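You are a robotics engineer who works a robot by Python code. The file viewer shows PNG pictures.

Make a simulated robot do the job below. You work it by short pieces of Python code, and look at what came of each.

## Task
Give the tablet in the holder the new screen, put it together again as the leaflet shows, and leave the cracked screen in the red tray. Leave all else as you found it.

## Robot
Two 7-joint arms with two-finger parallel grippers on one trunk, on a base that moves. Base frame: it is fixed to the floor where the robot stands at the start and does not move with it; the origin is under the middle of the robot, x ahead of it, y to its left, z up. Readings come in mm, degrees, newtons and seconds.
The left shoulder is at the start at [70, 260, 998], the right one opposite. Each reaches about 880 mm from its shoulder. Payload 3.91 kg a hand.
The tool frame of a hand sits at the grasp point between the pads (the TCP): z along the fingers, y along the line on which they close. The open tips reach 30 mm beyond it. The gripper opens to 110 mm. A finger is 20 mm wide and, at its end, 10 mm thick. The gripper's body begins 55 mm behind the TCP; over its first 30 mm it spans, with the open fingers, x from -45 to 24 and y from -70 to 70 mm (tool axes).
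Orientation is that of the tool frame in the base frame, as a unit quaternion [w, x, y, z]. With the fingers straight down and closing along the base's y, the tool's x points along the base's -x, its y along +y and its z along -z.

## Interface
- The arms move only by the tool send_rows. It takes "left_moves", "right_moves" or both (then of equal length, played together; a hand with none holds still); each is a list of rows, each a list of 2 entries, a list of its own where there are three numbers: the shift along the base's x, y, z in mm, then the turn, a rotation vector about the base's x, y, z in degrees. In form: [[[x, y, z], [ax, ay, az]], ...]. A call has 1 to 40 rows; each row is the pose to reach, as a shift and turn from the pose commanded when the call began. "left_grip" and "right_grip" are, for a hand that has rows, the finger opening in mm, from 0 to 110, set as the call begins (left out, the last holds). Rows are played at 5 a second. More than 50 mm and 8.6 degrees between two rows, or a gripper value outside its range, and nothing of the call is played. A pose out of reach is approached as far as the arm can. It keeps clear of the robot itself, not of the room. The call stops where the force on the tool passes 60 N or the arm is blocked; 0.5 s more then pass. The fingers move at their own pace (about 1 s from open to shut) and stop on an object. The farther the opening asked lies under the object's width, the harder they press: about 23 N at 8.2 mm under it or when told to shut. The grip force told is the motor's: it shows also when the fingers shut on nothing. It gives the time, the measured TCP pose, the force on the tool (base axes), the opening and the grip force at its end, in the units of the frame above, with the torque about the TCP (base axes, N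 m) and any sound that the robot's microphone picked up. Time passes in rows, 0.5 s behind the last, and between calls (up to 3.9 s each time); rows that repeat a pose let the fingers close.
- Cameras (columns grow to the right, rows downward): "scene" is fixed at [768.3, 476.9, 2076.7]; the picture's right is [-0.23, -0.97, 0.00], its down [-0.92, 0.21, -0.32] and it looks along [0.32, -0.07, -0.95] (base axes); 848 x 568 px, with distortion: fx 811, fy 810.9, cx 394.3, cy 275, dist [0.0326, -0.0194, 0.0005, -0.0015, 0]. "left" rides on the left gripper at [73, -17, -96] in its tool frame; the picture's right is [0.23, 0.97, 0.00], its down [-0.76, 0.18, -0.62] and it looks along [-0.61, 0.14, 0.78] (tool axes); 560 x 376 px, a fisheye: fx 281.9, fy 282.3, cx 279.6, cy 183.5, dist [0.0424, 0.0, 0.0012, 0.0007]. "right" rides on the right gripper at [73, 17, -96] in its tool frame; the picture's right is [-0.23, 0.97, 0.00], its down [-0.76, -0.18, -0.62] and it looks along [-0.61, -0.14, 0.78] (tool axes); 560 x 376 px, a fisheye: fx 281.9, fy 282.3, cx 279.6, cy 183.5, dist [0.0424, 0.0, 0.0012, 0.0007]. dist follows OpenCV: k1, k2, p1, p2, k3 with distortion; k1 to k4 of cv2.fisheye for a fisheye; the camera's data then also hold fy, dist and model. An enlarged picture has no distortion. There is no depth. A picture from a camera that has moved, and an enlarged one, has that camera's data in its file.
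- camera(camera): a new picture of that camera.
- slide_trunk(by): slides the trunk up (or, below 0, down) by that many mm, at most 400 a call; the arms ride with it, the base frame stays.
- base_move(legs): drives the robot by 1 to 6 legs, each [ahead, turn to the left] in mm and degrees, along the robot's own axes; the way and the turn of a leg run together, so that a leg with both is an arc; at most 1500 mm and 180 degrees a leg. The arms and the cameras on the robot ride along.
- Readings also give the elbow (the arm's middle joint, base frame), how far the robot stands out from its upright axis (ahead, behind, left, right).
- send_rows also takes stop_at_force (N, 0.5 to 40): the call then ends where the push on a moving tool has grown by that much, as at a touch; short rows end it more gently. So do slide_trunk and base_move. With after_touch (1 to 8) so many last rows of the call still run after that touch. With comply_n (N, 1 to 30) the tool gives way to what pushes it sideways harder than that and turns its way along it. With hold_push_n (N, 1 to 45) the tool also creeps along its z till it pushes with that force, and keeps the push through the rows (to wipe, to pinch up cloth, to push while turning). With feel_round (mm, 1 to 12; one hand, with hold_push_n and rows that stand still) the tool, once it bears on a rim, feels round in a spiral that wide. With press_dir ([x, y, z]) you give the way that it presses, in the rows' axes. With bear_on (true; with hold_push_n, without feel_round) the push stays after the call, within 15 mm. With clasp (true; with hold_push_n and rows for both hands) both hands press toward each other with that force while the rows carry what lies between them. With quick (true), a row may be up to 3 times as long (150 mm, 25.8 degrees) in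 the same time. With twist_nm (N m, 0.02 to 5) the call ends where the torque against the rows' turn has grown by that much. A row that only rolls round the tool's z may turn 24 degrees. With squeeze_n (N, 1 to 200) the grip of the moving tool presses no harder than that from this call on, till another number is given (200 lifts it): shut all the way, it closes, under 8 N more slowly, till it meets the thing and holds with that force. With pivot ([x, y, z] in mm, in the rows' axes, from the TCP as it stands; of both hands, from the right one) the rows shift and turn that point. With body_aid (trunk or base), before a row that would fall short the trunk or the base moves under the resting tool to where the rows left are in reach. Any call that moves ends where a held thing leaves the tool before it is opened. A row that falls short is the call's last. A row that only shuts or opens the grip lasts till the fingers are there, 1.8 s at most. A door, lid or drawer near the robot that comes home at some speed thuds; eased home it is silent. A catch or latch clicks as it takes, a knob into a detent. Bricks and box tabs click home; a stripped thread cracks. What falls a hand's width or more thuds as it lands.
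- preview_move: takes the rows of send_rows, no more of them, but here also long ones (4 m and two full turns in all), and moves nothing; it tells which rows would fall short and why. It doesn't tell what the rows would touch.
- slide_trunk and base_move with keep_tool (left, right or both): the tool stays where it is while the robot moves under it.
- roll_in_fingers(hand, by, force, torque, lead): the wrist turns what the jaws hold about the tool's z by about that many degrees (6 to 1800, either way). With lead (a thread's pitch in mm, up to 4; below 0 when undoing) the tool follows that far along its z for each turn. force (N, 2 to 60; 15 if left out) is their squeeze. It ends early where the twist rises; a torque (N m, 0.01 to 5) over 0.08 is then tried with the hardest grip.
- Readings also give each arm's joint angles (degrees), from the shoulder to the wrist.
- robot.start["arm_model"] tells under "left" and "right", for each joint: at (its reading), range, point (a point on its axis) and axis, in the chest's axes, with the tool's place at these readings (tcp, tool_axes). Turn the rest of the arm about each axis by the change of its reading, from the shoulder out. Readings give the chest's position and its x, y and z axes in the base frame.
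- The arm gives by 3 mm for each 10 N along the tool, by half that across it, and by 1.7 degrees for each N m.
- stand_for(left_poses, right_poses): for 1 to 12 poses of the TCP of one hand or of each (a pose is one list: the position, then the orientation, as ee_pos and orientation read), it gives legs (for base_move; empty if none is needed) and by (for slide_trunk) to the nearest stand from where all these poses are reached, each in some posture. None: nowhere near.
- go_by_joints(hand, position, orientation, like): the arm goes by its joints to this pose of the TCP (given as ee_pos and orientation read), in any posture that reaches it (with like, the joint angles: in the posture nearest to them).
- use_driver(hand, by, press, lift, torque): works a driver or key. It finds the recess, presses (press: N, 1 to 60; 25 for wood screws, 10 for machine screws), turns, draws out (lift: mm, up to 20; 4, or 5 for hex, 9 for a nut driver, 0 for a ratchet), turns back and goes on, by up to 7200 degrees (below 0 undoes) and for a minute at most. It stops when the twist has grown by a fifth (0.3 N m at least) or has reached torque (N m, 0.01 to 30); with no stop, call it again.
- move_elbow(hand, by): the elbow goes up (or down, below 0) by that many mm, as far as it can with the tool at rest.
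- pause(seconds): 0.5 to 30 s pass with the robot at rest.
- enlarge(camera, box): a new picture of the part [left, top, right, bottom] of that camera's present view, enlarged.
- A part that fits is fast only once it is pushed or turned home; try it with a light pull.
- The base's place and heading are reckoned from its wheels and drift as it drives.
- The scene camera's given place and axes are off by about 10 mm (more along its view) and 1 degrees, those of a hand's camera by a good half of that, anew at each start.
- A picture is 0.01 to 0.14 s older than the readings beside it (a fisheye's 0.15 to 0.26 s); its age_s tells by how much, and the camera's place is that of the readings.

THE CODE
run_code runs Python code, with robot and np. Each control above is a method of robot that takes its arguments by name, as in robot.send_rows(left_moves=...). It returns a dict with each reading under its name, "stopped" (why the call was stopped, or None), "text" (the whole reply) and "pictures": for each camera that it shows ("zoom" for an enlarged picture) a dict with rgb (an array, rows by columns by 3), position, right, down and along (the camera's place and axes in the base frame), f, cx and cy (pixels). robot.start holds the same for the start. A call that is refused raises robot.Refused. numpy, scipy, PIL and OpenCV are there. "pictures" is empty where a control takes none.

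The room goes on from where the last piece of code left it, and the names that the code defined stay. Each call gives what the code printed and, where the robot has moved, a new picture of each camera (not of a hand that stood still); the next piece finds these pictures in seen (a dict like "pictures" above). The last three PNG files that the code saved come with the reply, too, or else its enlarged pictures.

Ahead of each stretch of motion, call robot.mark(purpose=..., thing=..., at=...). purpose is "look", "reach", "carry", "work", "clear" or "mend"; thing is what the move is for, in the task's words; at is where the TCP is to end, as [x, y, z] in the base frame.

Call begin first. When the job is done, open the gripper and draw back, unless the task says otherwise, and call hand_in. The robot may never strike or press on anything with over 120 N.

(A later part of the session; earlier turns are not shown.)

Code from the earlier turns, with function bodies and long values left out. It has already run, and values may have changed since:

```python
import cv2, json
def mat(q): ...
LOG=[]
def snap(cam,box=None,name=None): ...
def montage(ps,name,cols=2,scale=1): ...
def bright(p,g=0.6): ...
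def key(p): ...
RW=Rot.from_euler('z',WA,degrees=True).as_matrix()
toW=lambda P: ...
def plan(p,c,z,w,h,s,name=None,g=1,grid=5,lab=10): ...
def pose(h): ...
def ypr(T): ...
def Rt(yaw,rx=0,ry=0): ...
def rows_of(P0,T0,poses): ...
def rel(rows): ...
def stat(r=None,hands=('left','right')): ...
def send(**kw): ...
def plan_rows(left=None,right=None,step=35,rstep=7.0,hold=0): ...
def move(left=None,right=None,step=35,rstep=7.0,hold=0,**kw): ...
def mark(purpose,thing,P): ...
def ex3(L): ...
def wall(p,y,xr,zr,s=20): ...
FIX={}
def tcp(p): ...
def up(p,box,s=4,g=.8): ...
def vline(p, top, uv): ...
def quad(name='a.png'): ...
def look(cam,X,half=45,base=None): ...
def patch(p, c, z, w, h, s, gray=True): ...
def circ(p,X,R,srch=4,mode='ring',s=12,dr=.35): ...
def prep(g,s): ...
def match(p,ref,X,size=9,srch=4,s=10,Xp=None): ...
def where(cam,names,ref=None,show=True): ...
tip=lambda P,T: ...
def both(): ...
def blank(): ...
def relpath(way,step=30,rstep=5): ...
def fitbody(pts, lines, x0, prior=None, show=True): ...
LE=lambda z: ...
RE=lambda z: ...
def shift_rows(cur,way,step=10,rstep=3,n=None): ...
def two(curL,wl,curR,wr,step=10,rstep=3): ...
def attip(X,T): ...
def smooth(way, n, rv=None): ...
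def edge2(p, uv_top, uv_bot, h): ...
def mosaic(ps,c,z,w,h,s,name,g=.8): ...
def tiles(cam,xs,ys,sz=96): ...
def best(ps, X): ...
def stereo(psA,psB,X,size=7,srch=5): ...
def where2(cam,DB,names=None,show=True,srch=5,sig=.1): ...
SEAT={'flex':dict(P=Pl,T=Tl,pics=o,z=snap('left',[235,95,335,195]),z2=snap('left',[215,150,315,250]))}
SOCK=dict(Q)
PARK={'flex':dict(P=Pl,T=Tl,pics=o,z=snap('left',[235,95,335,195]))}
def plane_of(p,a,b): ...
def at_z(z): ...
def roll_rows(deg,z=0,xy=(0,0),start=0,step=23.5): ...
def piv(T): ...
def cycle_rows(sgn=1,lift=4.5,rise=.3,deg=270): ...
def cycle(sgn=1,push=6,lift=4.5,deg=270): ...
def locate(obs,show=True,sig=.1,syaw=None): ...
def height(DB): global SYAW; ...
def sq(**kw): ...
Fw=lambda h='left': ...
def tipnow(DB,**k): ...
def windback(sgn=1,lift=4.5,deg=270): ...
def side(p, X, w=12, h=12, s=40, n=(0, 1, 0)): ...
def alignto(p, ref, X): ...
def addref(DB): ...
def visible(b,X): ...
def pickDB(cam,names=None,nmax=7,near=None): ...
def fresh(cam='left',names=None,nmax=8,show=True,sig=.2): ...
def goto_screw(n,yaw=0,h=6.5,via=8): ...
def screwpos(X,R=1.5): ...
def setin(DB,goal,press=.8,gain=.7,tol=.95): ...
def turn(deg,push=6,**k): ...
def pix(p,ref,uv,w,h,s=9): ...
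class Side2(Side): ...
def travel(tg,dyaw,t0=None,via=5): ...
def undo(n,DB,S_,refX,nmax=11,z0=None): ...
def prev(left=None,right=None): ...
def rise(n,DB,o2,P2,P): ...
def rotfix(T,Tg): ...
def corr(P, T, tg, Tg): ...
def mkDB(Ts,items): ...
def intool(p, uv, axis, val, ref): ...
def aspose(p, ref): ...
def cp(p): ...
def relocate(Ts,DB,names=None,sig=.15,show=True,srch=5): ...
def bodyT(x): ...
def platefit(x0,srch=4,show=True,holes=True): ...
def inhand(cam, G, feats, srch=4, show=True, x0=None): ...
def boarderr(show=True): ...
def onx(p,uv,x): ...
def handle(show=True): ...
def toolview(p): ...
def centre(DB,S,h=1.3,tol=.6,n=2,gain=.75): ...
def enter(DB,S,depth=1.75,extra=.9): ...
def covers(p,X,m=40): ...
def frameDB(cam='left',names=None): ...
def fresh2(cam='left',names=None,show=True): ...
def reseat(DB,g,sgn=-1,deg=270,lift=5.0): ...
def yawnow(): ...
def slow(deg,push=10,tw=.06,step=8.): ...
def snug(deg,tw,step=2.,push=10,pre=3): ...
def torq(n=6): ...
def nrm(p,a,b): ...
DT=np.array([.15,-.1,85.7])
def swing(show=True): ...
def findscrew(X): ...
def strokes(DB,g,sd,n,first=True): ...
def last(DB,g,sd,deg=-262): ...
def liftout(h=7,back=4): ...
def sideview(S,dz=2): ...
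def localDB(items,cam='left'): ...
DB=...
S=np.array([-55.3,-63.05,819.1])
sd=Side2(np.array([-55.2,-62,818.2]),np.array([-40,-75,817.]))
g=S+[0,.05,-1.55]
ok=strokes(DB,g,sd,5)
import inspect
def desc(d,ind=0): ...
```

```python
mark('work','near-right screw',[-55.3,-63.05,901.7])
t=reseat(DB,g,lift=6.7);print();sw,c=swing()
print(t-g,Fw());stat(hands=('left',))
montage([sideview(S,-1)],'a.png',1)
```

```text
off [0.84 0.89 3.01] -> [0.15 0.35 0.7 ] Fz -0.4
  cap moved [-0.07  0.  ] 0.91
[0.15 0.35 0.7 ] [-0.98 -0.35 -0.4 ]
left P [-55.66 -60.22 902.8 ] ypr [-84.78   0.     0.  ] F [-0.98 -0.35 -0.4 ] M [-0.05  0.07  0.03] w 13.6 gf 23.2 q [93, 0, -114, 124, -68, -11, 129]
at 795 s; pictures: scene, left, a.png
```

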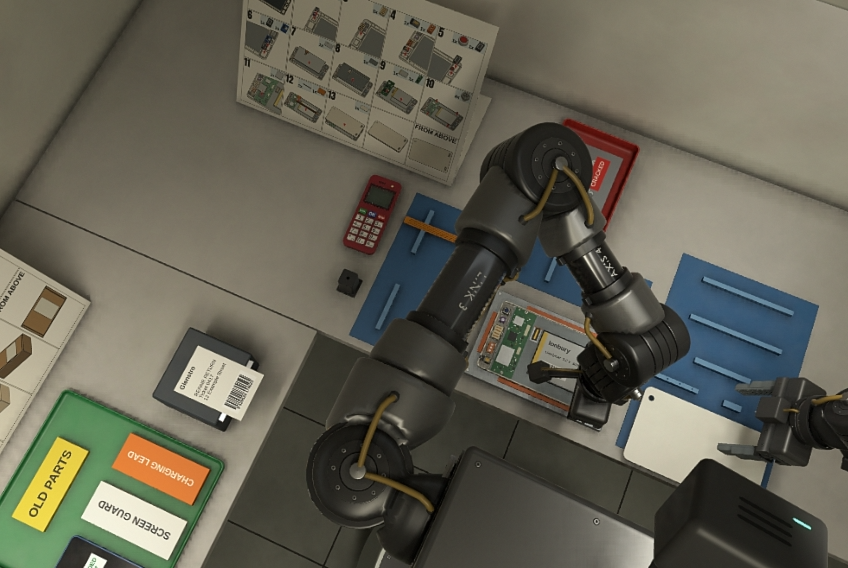

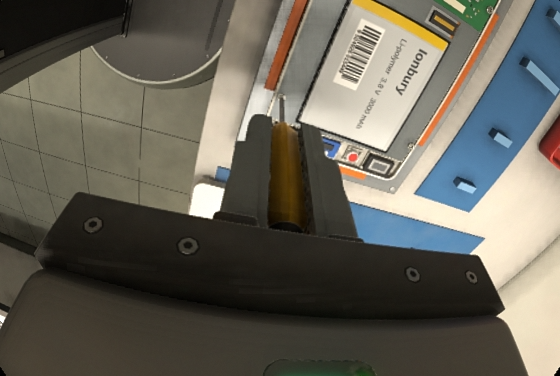

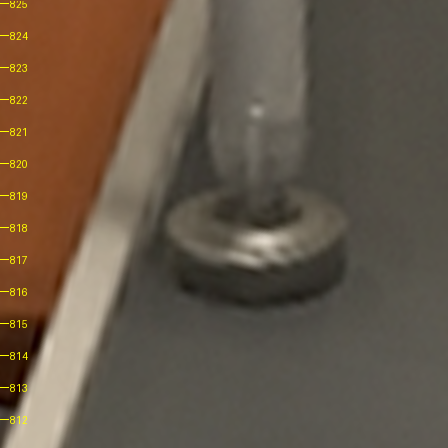

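```python
r=slow(-150,push=9,tw=.07,step=8);sd.step();torq(6);swing()
montage([sideview(S,-1)],'a.png',1)
```

```text
[] stopped in row 11 (left hand): the torque grew by the amount asked; the commanded pose is now the measured one
 | slow turned 74.0 F [ 0.07 -1.44  0.8 ] M [0.0, 0.01, 0.03] t 800.6
  rise -0.03 total -1.84 (0.96)
  Mz [0.01 0.02 0.03 0.06 0.04 0.03] mean [0.   0.01 0.03 0.58] t 803.6
  cap moved [-0.08 -0.02] 0.95
at 804 s; pictures: scene, left, a.png
```

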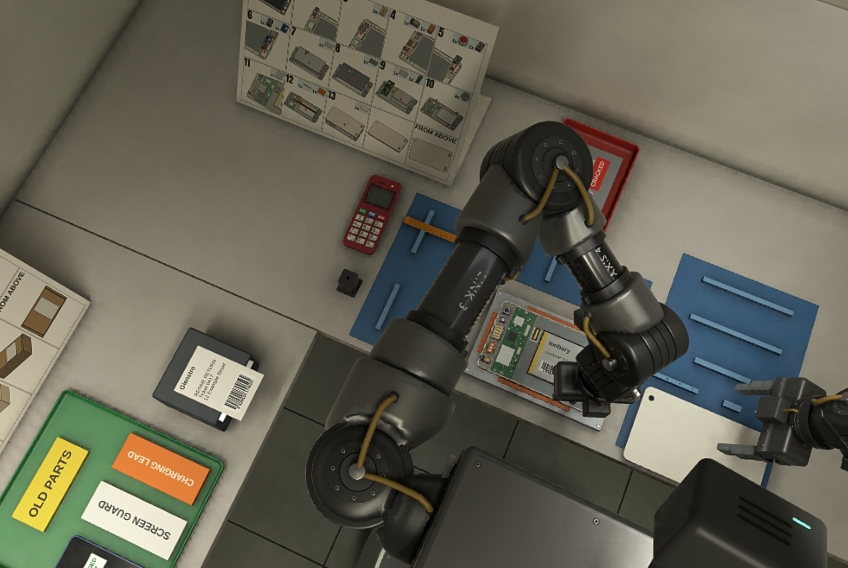

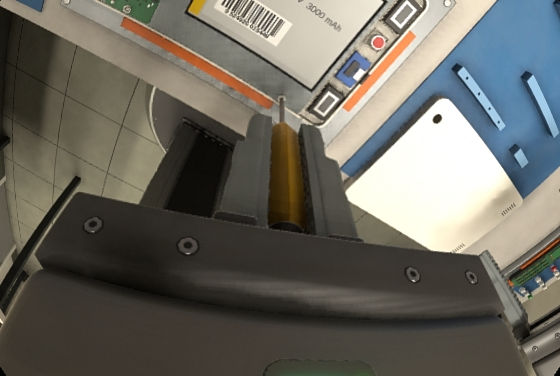

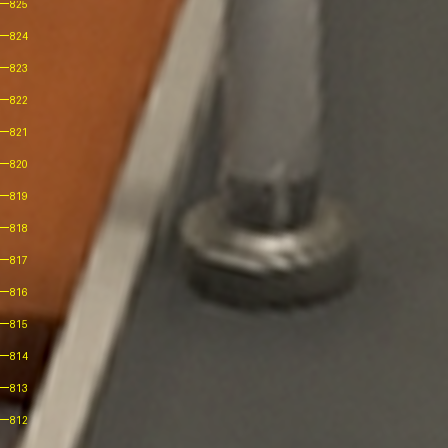

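```python
r=snug(-24,.08,step=4.,push=9,pre=2);sd.step();torq(6);swing()
```

```text
| snug turned 24.0 F [-1.49 -0.85  8.4 ] M [0.04, 0.09, -0.02] w 13.6 t 806.6
  rise 0.03 total -1.81 (0.98)
  Mz [-0.01 -0.01 -0.01  0.03  0.   -0.02] mean [ 0.06  0.04 -0.    8.62] t 809.6
  cap moved [-0.13 -0.05] 0.95
at 810 s; pictures: scene, left, 3414_zoom.png, 3421_zoom.png
```

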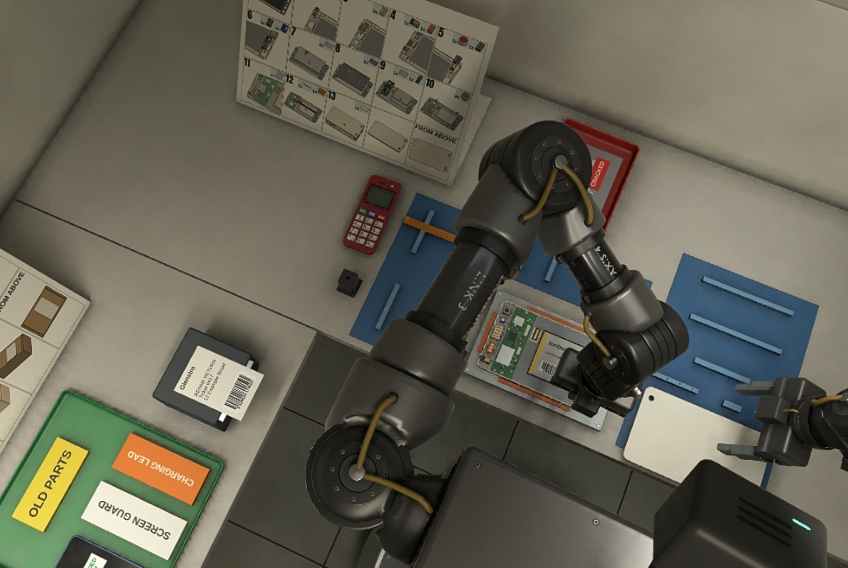

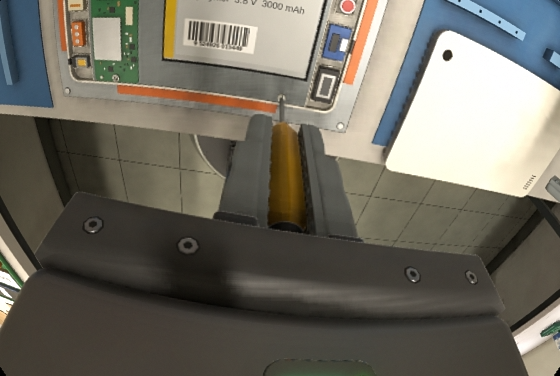

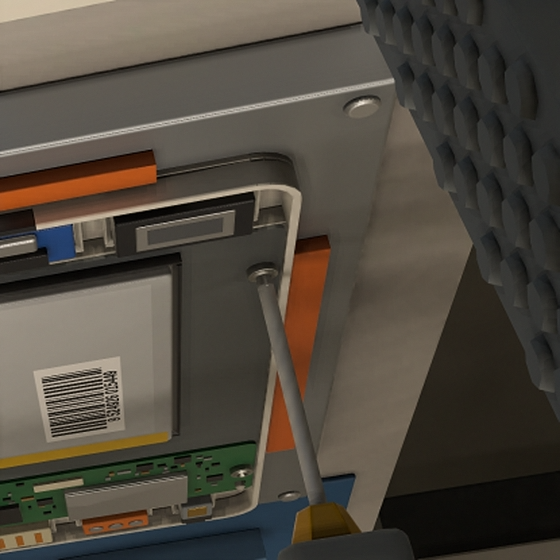

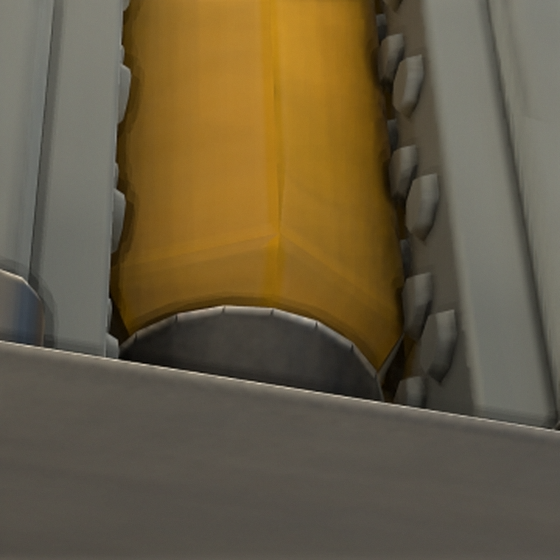

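```python
print(tipnow(DB)-g);stat(hands=('left',))
a=sideview(S,-1)
pl=snap('left',[255,75,305,125])
montage([a,cv2.resize(bright(pl,.8),(448,448))]+[cv2.resize(np.asarray(i),(448,448)) for i in (sd.ims[0],sd.ims[-4],sd.ims[-3],sd.ims[-1])],'a.png',3)
print(len(sd.ims))
```

```text
[-0.73  0.32 -2.03]
left P [-55.52 -59.74 902.3 ] ypr [177.14  -0.46   0.34] F [-0.34 -0.38  8.4 ] M [ 0.    0.06 -0.02] w 13.6 gf 23.3 q [94, 0, -115, 124, -67, -11, 30]
10
at 810 s; pictures: a.png
```

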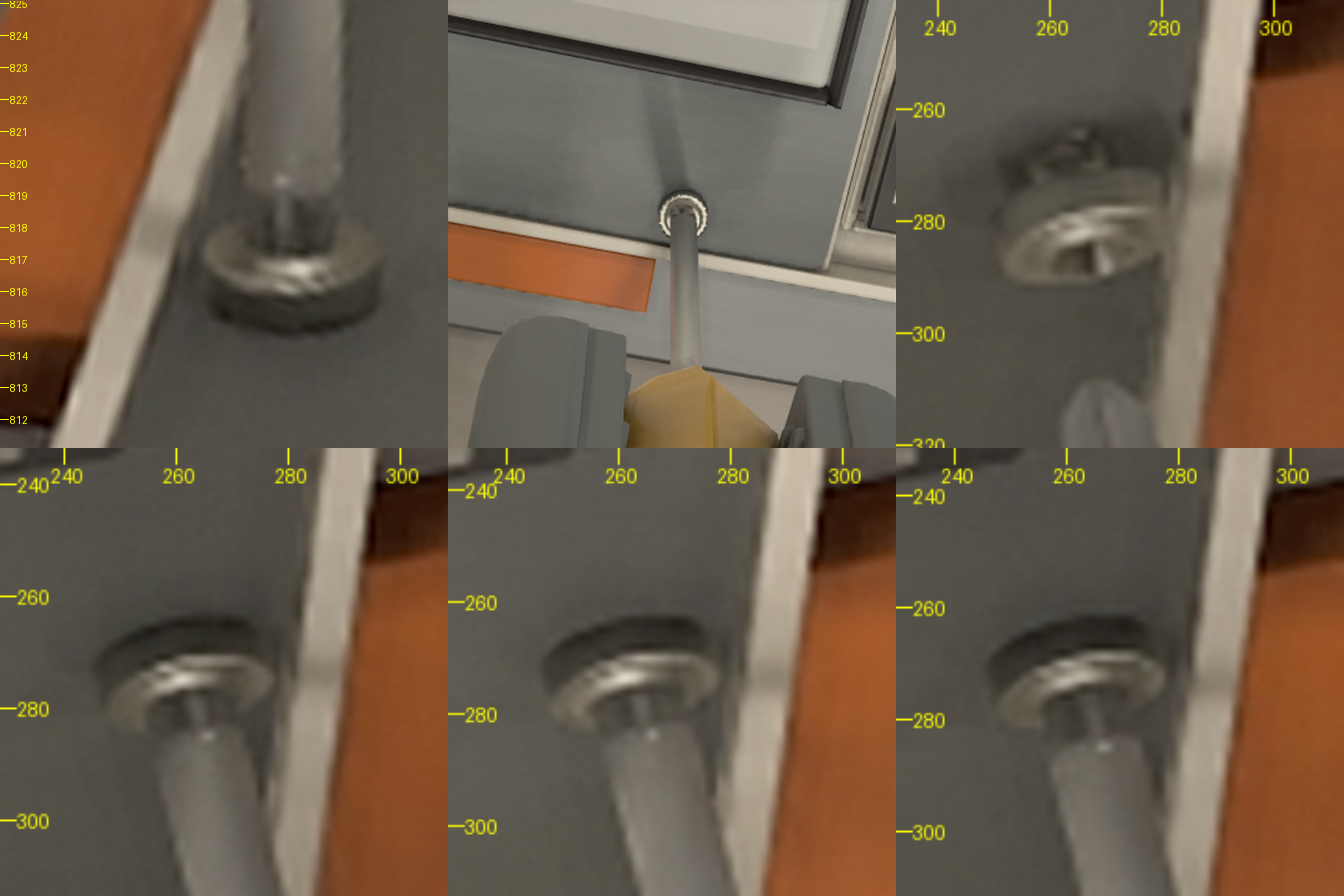

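```python
r=snug(-85,.075,step=5.,push=9,pre=0);sd.step();torq(6);swing()
montage([sideview(S,-1)],'a.png',1)
```

```text
[] stopped in row 18 (left hand): the torque grew by the amount asked; the commanded pose is now the measured one
 | snug turned 83.6 F [-0.83  1.13  6.1 ] M [-0.02, 0.0, 0.0] w 13.6 t 814.9
  rise -0.01 total -1.81 (0.95)
  Mz [ 0.    0.03 -0.03  0.01  0.    0.01] mean [0.02 0.05 0.   2.07] t 817.9
  cap moved [-0.14 -0.04] 0.88
at 818 s; pictures: scene, left, a.png
```

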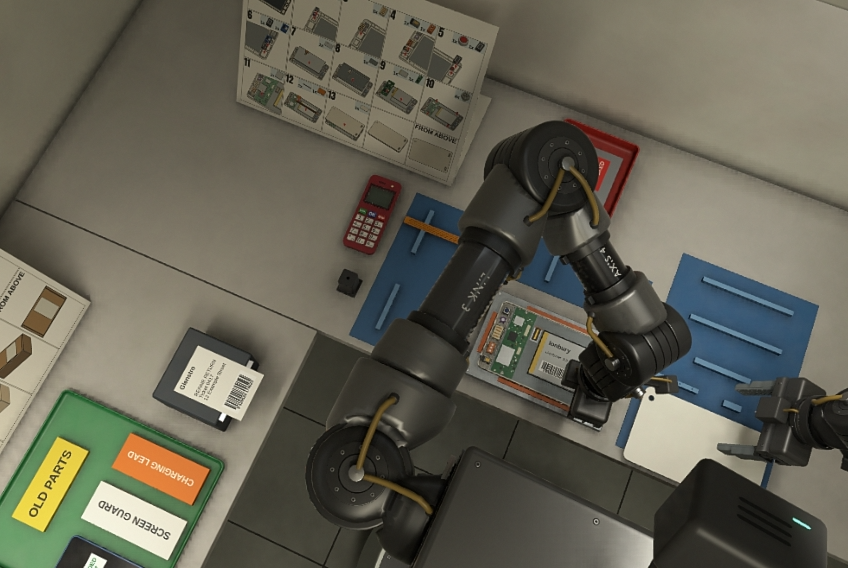

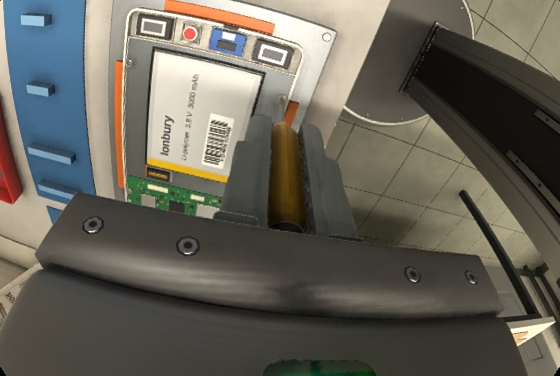

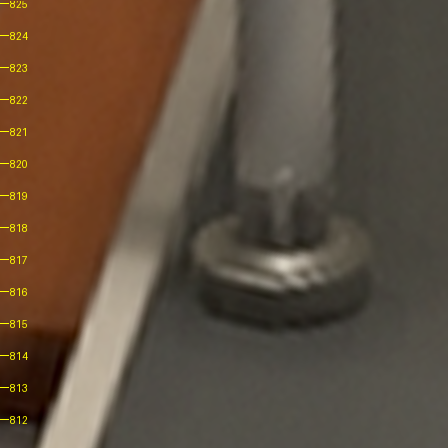

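```python
out=[];prevy=None
for L in LOG:
    if 'left_orientation' not in L or L.get('clock',0)<0: continue
    T=RW.T@mat(L['left_orientation']);P=toW(L['left_ee_pos'])
    if 885<P[2]<915 and abs(P[0])<80 and abs(P[1])<100 and 12<L['left_grip_width']<15:
        out.append((L['clock'],P[0],P[1],P[2],ypr(T)[0]%360,L['left_ft_force'][2],L['left_ft_torque'][2],'S' if L.get('stopped') else ''))
print(len(out))
last_=None;acc=[]
def flush():
    if acc:
        a=np.array([x[:7] for x in acc]);print('%.0f (%.0f,%.0f) z%.1f yaw %.0f Fz %.1f Mz %.3f n%d %s'%(a[0,0],a[0,1],a[0,2],a[:,3].mean(),a[0,4],a[:,5].mean(),a[:,6].mean(),len(a),acc[0][7]))
for o in out:
    if o[0]<560: continue
    if acc and abs(o[4]-acc[-1][4])<.8 and abs(o[3]-acc[-1][3])<.35 and o[0]-acc[-1][0]<.8: acc.append(o)
    else: flush();acc=[o]
flush()
```

```text
222
576 (56,57) z912.5 yaw 302 Fz 0.0 Mz 0.030 n1 
576 (52,58) z908.9 yaw 302 Fz 0.0 Mz 0.040 n1 
577 (52,58) z908.4 yaw 302 Fz -0.1 Mz 0.020 n1 
578 (53,60) z906.6 yaw 302 Fz -0.2 Mz 0.020 n1 
579 (54,59) z904.4 yaw 302 Fz 5.1 Mz -0.010 n1 
583 (52,56) z903.1 yaw 32 Fz 5.7 Mz 0.020 n1 
586 (53,57) z906.5 yaw 302 Fz 0.4 Mz -0.010 n1 
587 (53,58) z904.1 yaw 302 Fz 2.3 Mz -0.020 n1 
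590 (54,57) z903.2 yaw 32 Fz 5.7 Mz -0.020 n1 
594 (53,59) z906.9 yaw 302 Fz -0.4 Mz 0.000 n1 
595 (53,57) z904.4 yaw 302 Fz 0.8 Mz -0.020 n1 
598 (53,57) z903.9 yaw 32 Fz 4.7 Mz -0.020 n1 
602 (53,58) z907.0 yaw 302 Fz 0.5 Mz -0.010 n1 
603 (53,59) z903.6 yaw 302 Fz 3.8 Mz -0.010 n1 
606 (53,59) z903.3 yaw 32 Fz 4.3 Mz -0.020 n1 
610 (54,56) z906.2 yaw 302 Fz -0.7 Mz 0.010 n1 
611 (55,58) z903.9 yaw 302 Fz 0.8 Mz 0.020 n1 
618 (54,57) z902.7 yaw 32 Fz 7.6 Mz -0.010 n1 
622 (54,58) z903.8 yaw 302 Fz 2.4 Mz 0.010 n1 
623 (54,58) z902.4 yaw 302 Fz 0.0 Mz -0.010 n1 
632 (55,58) z902.7 yaw 127 Fz 0.6 Mz 0.000 n1 S
636 (56,57) z902.0 yaw 97 Fz 11.4 Mz 0.024 n9 
647 (55,56) z902.9 yaw 37 Fz 10.7 Mz 0.050 n6 
654 (-53,59) z908.5 yaw 278 Fz 0.0 Mz 0.010 n1 
655 (-56,58) z907.9 yaw 278 Fz -0.1 Mz 0.000 n1 
656 (-56,58) z907.0 yaw 278 Fz -0.2 Mz 0.000 n1 
657 (-56,58) z905.3 yaw 278 Fz -0.7 Mz 0.010 n1 
660 (-59,58) z895.6 yaw 85 Fz 0.4 Mz 0.030 n1 S
680 (-56,56) z913.3 yaw 276 Fz -0.7 Mz 0.030 n1 
680 (-54,56) z907.7 yaw 276 Fz -0.6 Mz 0.030 n1 
681 (-54,58) z905.5 yaw 276 Fz 4.3 Mz 0.010 n1 
685 (-54,59) z904.9 yaw 6 Fz 6.3 Mz 0.000 n1 
688 (-55,57) z909.5 yaw 276 Fz -0.8 Mz 0.030 n1 
689 (-55,58) z904.7 yaw 276 Fz 5.3 Mz 0.040 n1 
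692 (-54,59) z905.4 yaw 6 Fz 5.9 Mz 0.010 n1 
696 (-55,58) z907.6 yaw 276 Fz -0.6 Mz 0.020 n1 
697 (-55,58) z903.6 yaw 276 Fz 7.0 Mz 0.010 n1 
700 (-54,58) z903.9 yaw 6 Fz 6.7 Mz 0.030 n1 
703 (-55,59) z908.2 yaw 276 Fz -0.5 Mz 0.030 n1 
704 (-55,58) z902.7 yaw 276 Fz 4.3 Mz 0.040 n1 
708 (-56,58) z902.3 yaw 6 Fz 7.3 Mz 0.000 n1 
711 (-56,59) z907.3 yaw 276 Fz -0.4 Mz -0.020 n1 
712 (-55,58) z903.6 yaw 276 Fz -0.1 Mz 0.000 n1 
715 (-56,58) z903.2 yaw 6 Fz 5.6 Mz 0.010 n1 
719 (-54,59) z905.7 yaw 276 Fz 0.2 Mz 0.000 n1 
720 (-55,59) z903.4 yaw 276 Fz 0.9 Mz 0.030 n1 
727 (-54,58) z901.9 yaw 30 Fz 0.2 Mz 0.020 n7 S
732 (-53,56) z910.7 yaw 34 Fz 0.8 Mz 0.020 n1 
734 (-55,57) z904.4 yaw 34 Fz -0.2 Mz -0.010 n1 
735 (-53,60) z906.2 yaw 43 Fz 0.0 Mz -0.020 n1 
739 (-55,-62) z911.3 yaw 267 Fz -1.1 Mz 0.000 n1 
740 (-57,-63) z905.6 yaw 267 Fz 0.4 Mz 0.050 n1 
741 (-55,-61) z908.4 yaw 267 Fz -1.1 Mz -0.020 n1 
742 (-57,-61) z903.7 yaw 267 Fz -0.4 Mz 0.000 n1 
745 (-56,-61) z903.2 yaw 358 Fz 5.4 Mz 0.030 n1 
749 (-56,-62) z905.4 yaw 267 Fz -1.5 Mz 0.030 n1 
750 (-56,-61) z905.3 yaw 267 Fz 2.4 Mz -0.010 n1 
753 (-55,-62) z904.0 yaw 357 Fz 6.5 Mz 0.040 n1 
757 (-57,-61) z906.3 yaw 267 Fz 0.3 Mz -0.010 n1 
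758 (-55,-61) z904.2 yaw 267 Fz 3.8 Mz -0.010 n1 
761 (-56,-63) z903.5 yaw 357 Fz 5.5 Mz -0.020 n1 
764 (-55,-63) z907.1 yaw 267 Fz -1.0 Mz 0.000 n1 
765 (-56,-62) z903.5 yaw 267 Fz 5.2 Mz -0.010 n1 
768 (-55,-63) z903.2 yaw 357 Fz 6.3 Mz -0.010 n1 
772 (-55,-65) z905.5 yaw 267 Fz -0.7 Mz -0.020 n1 
773 (-55,-61) z902.3 yaw 267 Fz 2.9 Mz 0.020 n1 
776 (-55,-60) z901.9 yaw 357 Fz 5.9 Mz 0.010 n1 
780 (-55,-63) z906.8 yaw 267 Fz -1.0 Mz 0.000 n1 
781 (-54,-61) z903.7 yaw 267 Fz 3.6 Mz -0.010 n1 
782 (-55,-60) z902.9 yaw 267 Fz 2.3 Mz -0.010 n1 
788 (-57,-61) z901.9 yaw 5 Fz 9.2 Mz 0.003 n7 
795 (-55,-59) z905.6 yaw 275 Fz 0.3 Mz 0.020 n1 
795 (-56,-60) z902.8 yaw 275 Fz -0.4 Mz 0.030 n1 
801 (-55,-60) z902.8 yaw 201 Fz 0.6 Mz 0.031 n7 S
807 (-56,-60) z902.3 yaw 177 Fz 8.6 Mz -0.006 n7 
815 (-54,-61) z901.7 yaw 94 Fz 2.6 Mz 0.003 n7 S
at 818 s; pictures: none, as the robot has not moved
```

```python
acc=[]
for o in out:
    if o[0]>=560: continue
    if acc and abs(o[4]-acc[-1][4])<.8 and o[0]-acc[-1][0]<1.6: acc.append(o)
    else: flush();acc=[o]
flush()
for L in LOG:
    t=L.get('text','')
    for l in t.split('\n'):
        if 'heard' in l or 'turned' in l or 'driver' in l: print(L.get('clock'),l[:260])
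```

```text
104 (53,61) z911.6 yaw 180 Fz -0.7 Mz -0.015 n2 
169 (53,59) z907.8 yaw 307 Fz -0.9 Mz 0.000 n1 
172 (54,60) z905.1 yaw 37 Fz 1.5 Mz -0.013 n3 
177 (53,58) z903.7 yaw 307 Fz 5.7 Mz 0.020 n1 
181 (53,57) z904.5 yaw 37 Fz 11.3 Mz 0.000 n1 
184 (52,57) z902.9 yaw 307 Fz 7.1 Mz 0.000 n1 
188 (51,59) z904.2 yaw 37 Fz 9.3 Mz 0.000 n1 
192 (52,59) z903.1 yaw 307 Fz 4.3 Mz 0.000 n1 
195 (52,59) z903.1 yaw 37 Fz 4.4 Mz -0.010 n1 
198 (54,58) z903.9 yaw 307 Fz 5.7 Mz -0.010 n1 
202 (54,58) z904.4 yaw 38 Fz 5.2 Mz 0.010 n1 
205 (54,58) z904.2 yaw 307 Fz 6.2 Mz -0.010 n1 
209 (55,59) z904.6 yaw 37 Fz 11.3 Mz -0.040 n1 
212 (55,60) z904.5 yaw 307 Fz 5.2 Mz -0.020 n1 
216 (53,59) z904.6 yaw 37 Fz 6.4 Mz 0.010 n1 
219 (53,59) z906.3 yaw 307 Fz 4.5 Mz -0.040 n1 
223 (53,59) z905.7 yaw 37 Fz 1.9 Mz 0.003 n3 
228 (53,59) z904.6 yaw 307 Fz 7.3 Mz 0.020 n1 
232 (54,60) z905.4 yaw 37 Fz 0.9 Mz -0.007 n3 
237 (55,57) z904.3 yaw 307 Fz 5.5 Mz 0.020 n1 
239 (53,57) z914.0 yaw 307 Fz -0.3 Mz -0.010 n1 
240 (-47,60) z912.4 yaw 307 Fz 0.0 Mz -0.030 n1 
244 (-47,59) z912.1 yaw 0 Fz 0.1 Mz 0.020 n1 
246 (-46,60) z905.2 yaw 0 Fz 5.8 Mz 0.007 n7 
256 (-56,57) z902.6 yaw 270 Fz 9.8 Mz -0.040 n1 
259 (-54,58) z904.7 yaw 0 Fz 5.1 Mz -0.003 n3 
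265 (-56,58) z902.3 yaw 270 Fz 5.2 Mz 0.010 n1 
268 (-56,57) z905.0 yaw 0 Fz 2.5 Mz 0.010 n2 
272 (-56,58) z903.0 yaw 270 Fz 2.8 Mz 0.010 n1 
276 (-54,60) z904.2 yaw 0 Fz 2.1 Mz -0.030 n2 
280 (-55,58) z902.9 yaw 270 Fz 3.4 Mz 0.010 n1 
284 (-56,59) z906.1 yaw 0 Fz 0.3 Mz 0.000 n2 
288 (-55,58) z904.4 yaw 270 Fz 3.6 Mz -0.040 n1 
291 (-56,59) z905.9 yaw 0 Fz 2.0 Mz -0.030 n2 
295 (-56,58) z905.4 yaw 270 Fz 2.6 Mz -0.010 n1 
299 (-54,58) z905.1 yaw 0 Fz 0.5 Mz 0.017 n3 
304 (-55,58) z904.0 yaw 270 Fz 4.1 Mz -0.030 n1 
309 (-56,-61) z905.6 yaw 0 Fz 1.4 Mz 0.000 n2 
313 (-56,-63) z902.4 yaw 270 Fz 9.1 Mz 0.020 n1 
316 (-53,-62) z904.9 yaw 360 Fz 0.6 Mz -0.020 n1 
317 (-54,-61) z903.7 yaw 0 Fz 6.9 Mz -0.010 n1 
320 (-56,-63) z903.1 yaw 270 Fz 6.3 Mz 0.010 n1 
324 (-56,-61) z904.6 yaw 360 Fz -0.5 Mz -0.010 n1 
324 (-55,-63) z902.5 yaw 0 Fz 1.6 Mz 0.010 n1 
328 (-55,-63) z902.2 yaw 270 Fz 6.7 Mz 0.010 n1 
331 (-55,-62) z905.2 yaw 360 Fz 0.1 Mz 0.000 n1 
332 (-56,-62) z902.5 yaw 0 Fz 2.4 Mz -0.040 n1 
336 (-56,-62) z902.5 yaw 270 Fz 7.5 Mz 0.000 n1 
339 (-56,-63) z905.6 yaw 0 Fz 0.1 Mz 0.000 n1 
340 (-56,-62) z902.4 yaw 360 Fz 2.1 Mz 0.000 n1 
343 (-57,-62) z902.7 yaw 270 Fz 3.4 Mz -0.030 n1 
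347 (-56,-62) z905.6 yaw 360 Fz -1.2 Mz 0.030 n1 
348 (-55,-62) z903.5 yaw 0 Fz 4.4 Mz -0.030 n1 
351 (-56,-63) z903.8 yaw 270 Fz 6.4 Mz -0.010 n1 
354 (-56,-62) z906.6 yaw 0 Fz -0.7 Mz -0.020 n1 
355 (-55,-62) z903.9 yaw 360 Fz 3.4 Mz -0.040 n1 
359 (-55,-62) z903.9 yaw 270 Fz 2.9 Mz 0.000 n1 
363 (55,-62) z904.7 yaw 1 Fz 2.3 Mz -0.005 n2 
367 (54,-63) z902.0 yaw 270 Fz 9.8 Mz -0.010 n1 
370 (56,-62) z903.5 yaw 0 Fz 0.9 Mz 0.015 n2 
375 (54,-62) z902.7 yaw 271 Fz 6.9 Mz -0.010 n1 
378 (53,-62) z904.8 yaw 1 Fz 0.2 Mz 0.005 n2 
382 (54,-62) z902.8 yaw 270 Fz 2.4 Mz -0.010 n1 
386 (52,-61) z904.6 yaw 0 Fz 0.5 Mz 0.020 n2 
390 (53,-63) z901.9 yaw 271 Fz 3.3 Mz 0.050 n1 
394 (55,-63) z905.4 yaw 1 Fz 0.8 Mz 0.025 n2 
398 (55,-62) z903.6 yaw 271 Fz 5.1 Mz -0.020 n1 
401 (54,-61) z905.0 yaw 1 Fz 0.4 Mz -0.010 n2 
405 (54,-63) z904.6 yaw 270 Fz 7.0 Mz 0.020 n1 
409 (54,-61) z905.5 yaw 0 Fz 0.5 Mz -0.025 n2 
413 (54,-62) z903.0 yaw 271 Fz 5.7 Mz 0.010 n1 
416 (54,-62) z905.9 yaw 0 Fz 1.4 Mz 0.005 n2 
420 (54,-62) z903.3 yaw 270 Fz 3.5 Mz -0.020 n1 
34.1 heard: pop
64.0 heard: pop
70.8 heard: pop
169.0 turned: -61.0
at 818 s; pictures: none, as the robot has not moved
```

```python
mark('clear','near-right screw',[-55.3,-63.05,906])
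sq(left_moves=rel([[[0,0,.3],[0,0,5]],[[0,0,.7],[0,0,10]],[[0,0,1.5],[0,0,10]],[[0,0,3],[0,0,10]],[[0,0,4],[0,0,10]],[[0,0,4],[0,0,10]]]),pivot=piv(pose('left')[1]))
swing();stat(hands=('left',));sd.step()
pl=snap('left',[255,75,305,125])
montage([sideview(S,0),cv2.resize(bright(pl,.8),(448,448))],'a.png',2)
```

```text
cap moved [-0.13 -0.03] 0.89
left P [-54.62 -60.44 907.5 ] ypr [103.56   0.05   0.47] F [-0.54 -0.28  0.2 ] M [-0.01  0.   -0.02] w 13.6 gf 22.9 q [95, -1, -115, 124, -66, -9, -43]
  rise 0.02 total -1.79 (0.94)
at 819 s; pictures: scene, left, a.png
```

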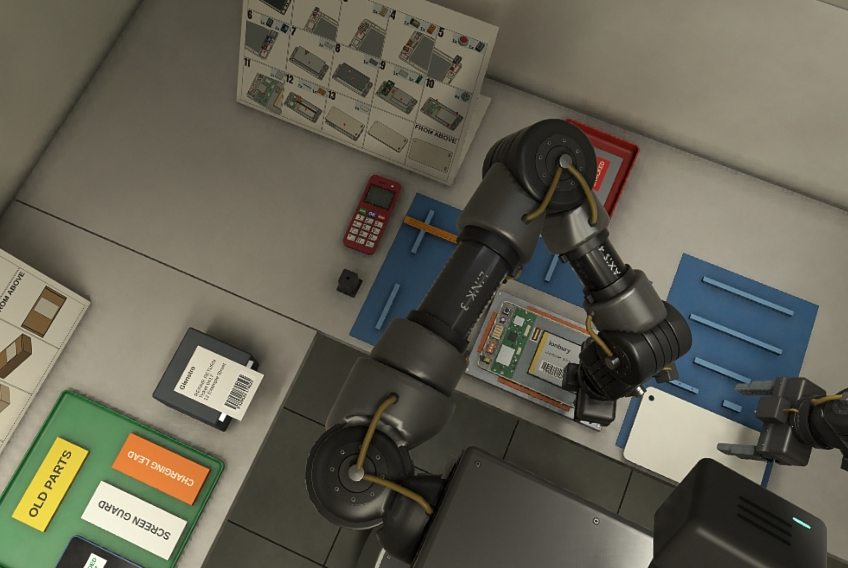

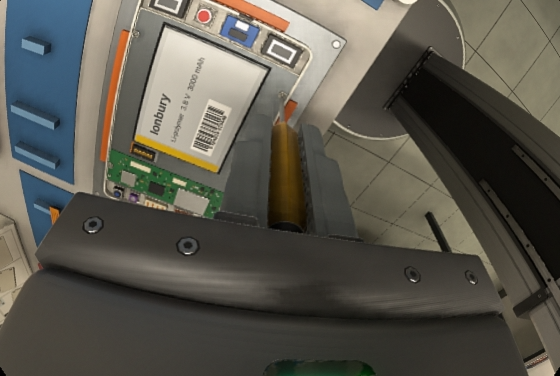

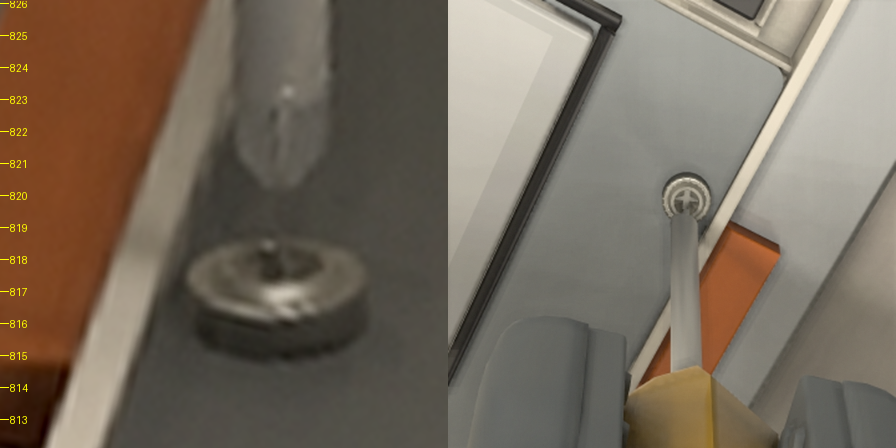

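```python
FIX.pop(key(snap('left')),None)
P,T,DB=fresh2();t0=P+T@DT;print('tip',t0)
pn=look('left',np.array([-55.3,-63.05,817]),30);pf=look('left',np.array([54.1,-62,818.4]),30)
montage([plan(pn,(-55.3,-63),817,10,10,44,None,.8,1,5),plan(pf,(54.1,-62),818.4,10,10,44,None,.8,1,5)],'a.png',2)
print([ (n,DB[n][1]) for n in DB])
```

```text
left TCP [-55.18 -61.51 906.46] ypr [103.72   0.11   0.42] tip [-55.4  -61.45 876.46] corr [-0.01 -0.01  0.13 -0.6  -0.68  0.68] res [0.68 0.64]
  ncc {'spkN': 0.85, 'usb': 0.46, 'red': 0.94}
tip [-55.67 -61.47 820.76]
[('spkN', array([-40.5, -89.3, 817.4])), ('usb', array([-10.4, -91. , 817. ])), ('red', array([ 14., -90., 819.]))]
at 819 s; pictures: a.png
```

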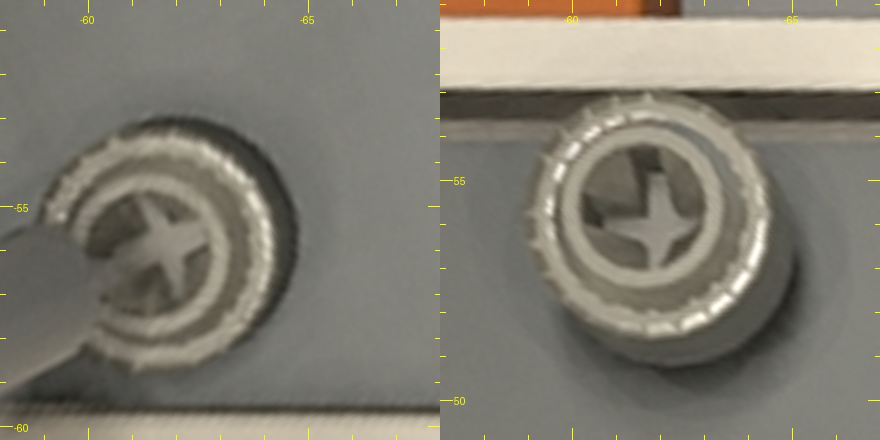

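```python
mark('reach','far-right screw',[54.1,-62,907.5])
travel([54.2,-61.8,822.6],267-yawnow(),t0,via=2)
P,T,DB=fresh2();print('tip',P+T@DT);swing()
S0,pz=findscrew([54.1,-62,818.4])
montage([sideview(np.array([54.1,-62,818.4])),plan(pz,(54.1,-62),818.4,14,14,32,None,.8,1,5)],'a.png',2)
```

```text
left TCP [ 53.52 -62.88 906.32] ypr [-92.96  -0.19  -0.32] tip [ 53.69 -62.98 876.33] corr [-0.01 -0.01 -0.03 -2.19 -1.91 -0.89] res [0.15 0.17]
  ncc {'spkN': 0.91, 'usb': 0.48, 'red': 0.87}
tip [ 53.91 -63.01 820.63]
  cap moved [-0.14 -0.05] 0.92
screw (0.3838862180709839, array([ 53.27, -63.6 , 818.4 ])) (0.4723453223705292, array([ 53.17, -63.31, 818.4 ]))
at 823 s; pictures: scene, left, a.png
```

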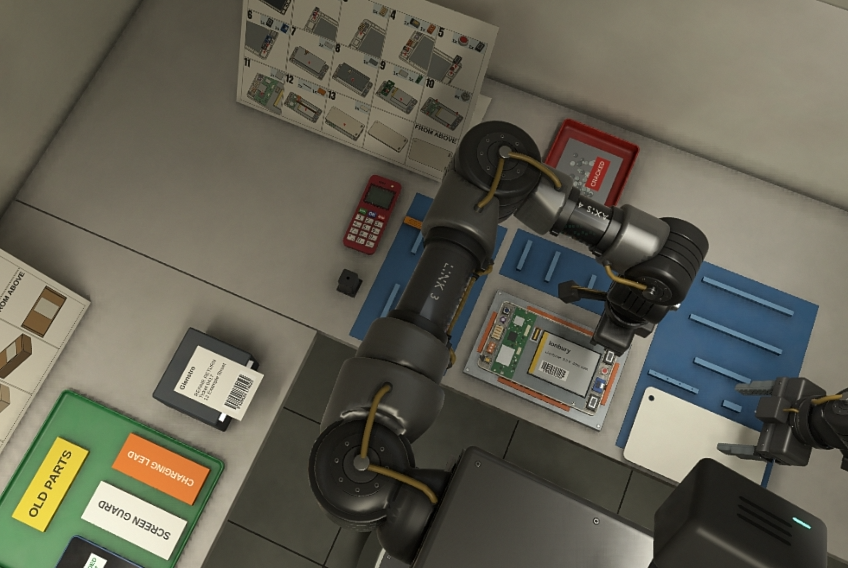

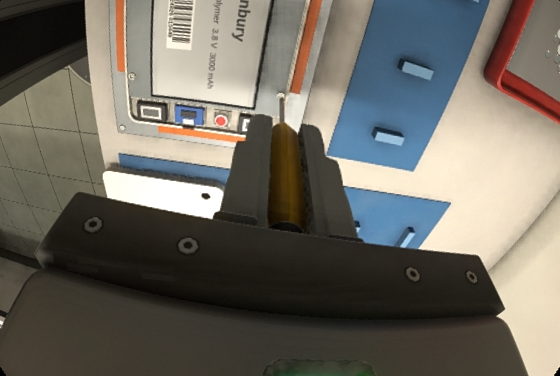

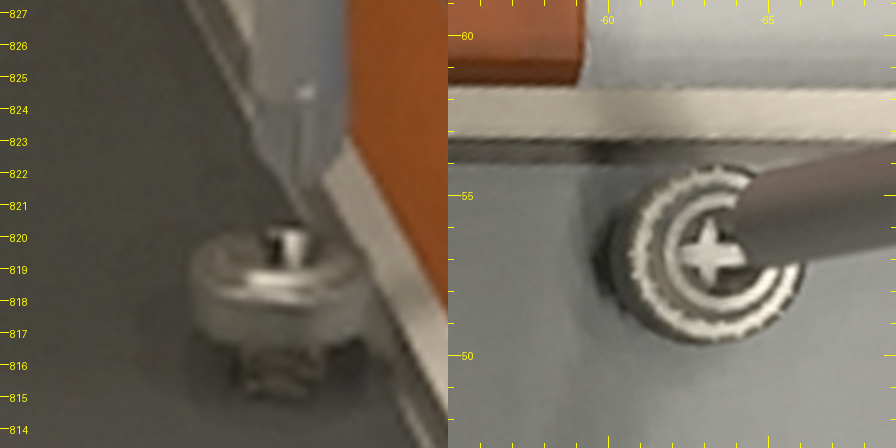

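```python
S=np.array([53.2,-63.4,818.45])
b=snap('left')
items=[('red',(14,-90,819),8),('NR',(-55.6,-63.2,816.7),8),('spkN',(-40.5,-89.3,817.4),8),('batc',(42,-72,819.2),8),('text',(28,-38,819.2),9),('fen',(60.5,-59.3,812.8),7),('bar',(-25,-38,819.2),8)]
DB=localDB(items);print(list(DB))
montage([plan(DB[n][0],DB[n][1][:2],DB[n][1][2],20,20,12,None,.8,0) for n in DB],'b.png',4)
print(tipnow(DB)-S)
```

```text
['red', 'NR', 'spkN', 'batc', 'text', 'fen', 'bar']
[0.73 0.44 2.24]
at 823 s; pictures: b.png
```

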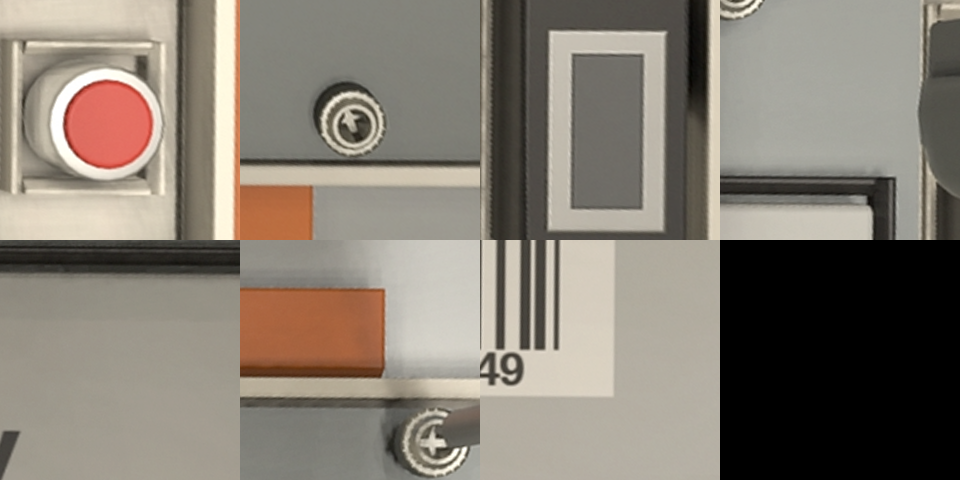

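```python
items=[('red',(14,-90,819),8),('NR',(-55.6,-62.5,816.7),8),('spkN',(-40.5,-89.3,817.4),8),('batc',(35,-73,819.2),6),('text',(15,-25,819.2),9),('bar',(-26,-33,819.2),8)]
DB=localDB(items)
sd=Side2(S+[0,0,.6],np.array([58,-56,816.]))
mark('work','far-right screw',[54,-62,902.5])
t=centre(DB,S)
t=enter(DB,S);swing()
montage([sideview(np.array([54.1,-62,818.4])),cv2.resize(np.asarray(sd.ims[0]),(448,448))],'a.png',2)
```

```text
tip-screw [0.79 0.52 2.4 ]
  tip-screw [-0.41  0.04  1.48]
  in: tip-screw [ 0.24  0.44 -1.33] F [-1.34  2.49  7.1 ]
  cap moved [-0.14 -0.04] 0.92
at 825 s; pictures: scene, left, a.png
```

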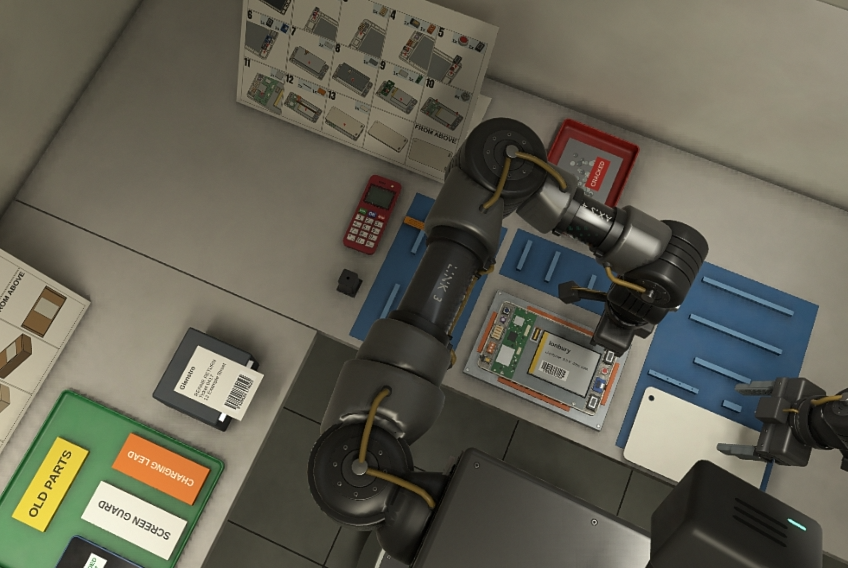

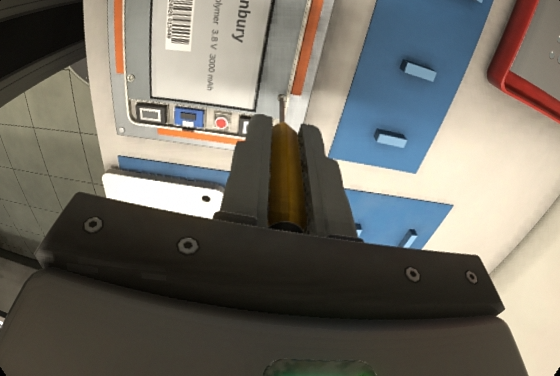

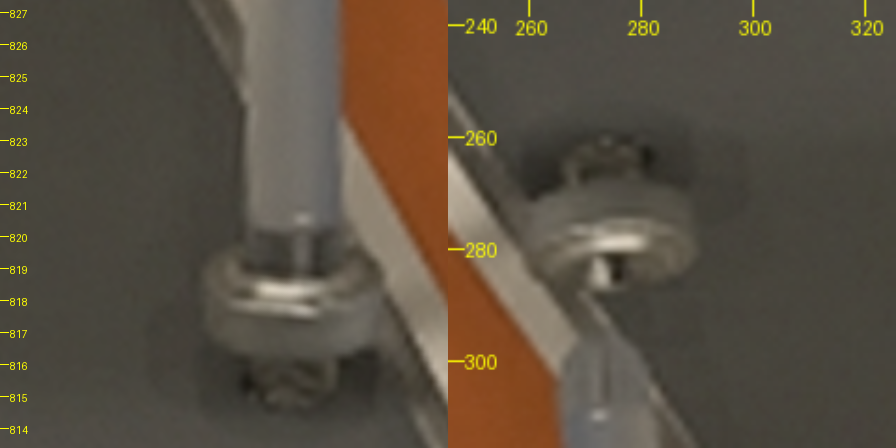

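```python
g=S+[.1,.2,-1.55]
sd=Side2(S+[0,0,-.2],np.array([35,-73,819.]))
ok=strokes(DB,g,sd,3);print(ok,g)
montage([sideview(np.array([54.1,-62,818.4]))]+[cv2.resize(np.asarray(i),(448,448)) for i in sd.ims[-2:]],'a.png',3)
```

```text
| F [-2.49  1.02  5.8 ] Mz -0.02 t 828.3  rise -0.32 total -0.32 (0.93)
  off [0.25 1.79 1.73] -> [ 0.07 -0.28  1.05] Fz 4.7 | F [-0.57  0.94  6.1 ] Mz -0.01 t 836.0  rise -0.22 total -0.55 (0.98)
  off [ 0.3  -1.01  2.33] -> [ 0.06 -0.89  2.21] Fz 5.2 -> [0.11 0.33 0.78] Fz 4.2 | F [-2.   -0.48  5.6 ] Mz -0.02 t 844.9  rise -0.32 total -0.87 (0.96)
True [ 53.3  -63.2  816.03]
at 845 s; pictures: scene, left, a.png
```

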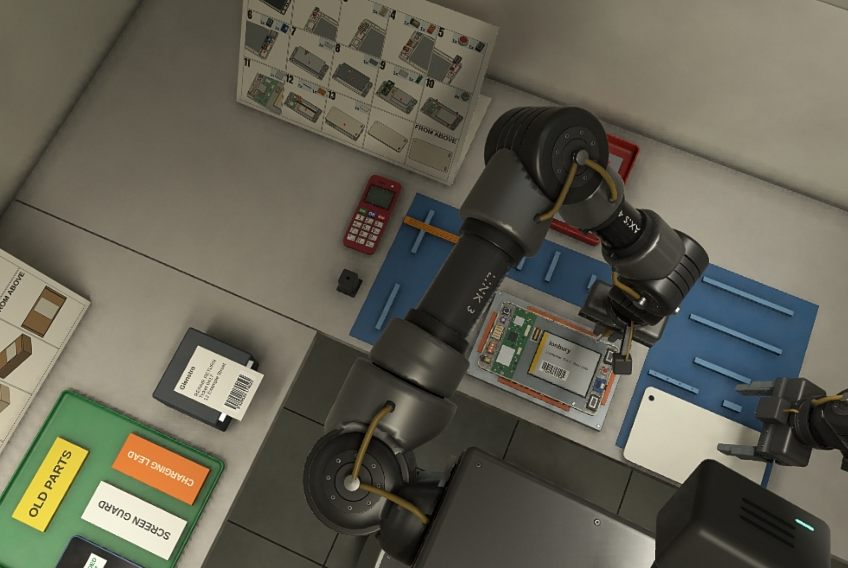

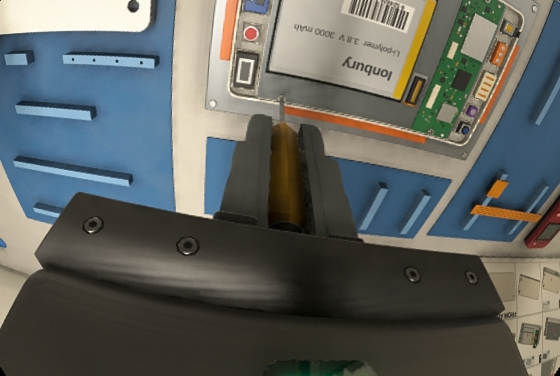

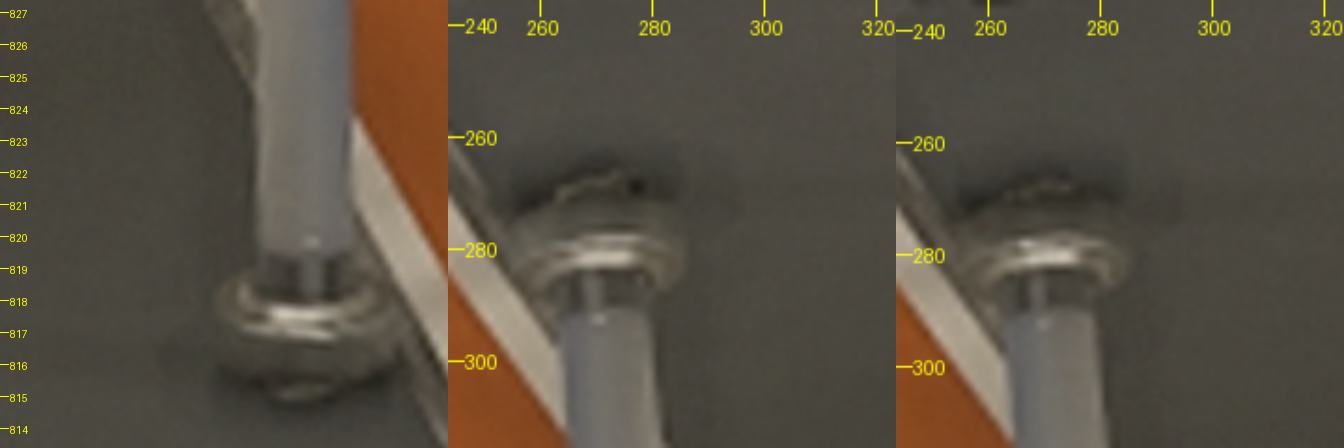

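```python
ok=strokes(DB,g,sd,2,first=False);print(ok,g)
montage([sideview(np.array([54.1,-62,818.4]))]+[cv2.resize(np.asarray(i),(448,448)) for i in sd.ims[-2:]],'a.png',3)
```

```text
off [-0.07 -0.24  1.9 ] -> [-0.03  0.34  0.54] Fz 0.1 | F [ 0.42 -0.06  8.5 ] Mz 0.01 t 852.7  rise -0.36 total -1.23 (0.95)
  off [-0.82  1.37  2.1 ] -> [0.05 0.43 0.15] Fz 0.7 | F [-0.82 -0.23  5.8 ] Mz -0.01 t 860.3  rise -0.33 total -1.57 (0.98)
True [ 53.3  -63.2  815.33]
at 860 s; pictures: scene, a.png
```

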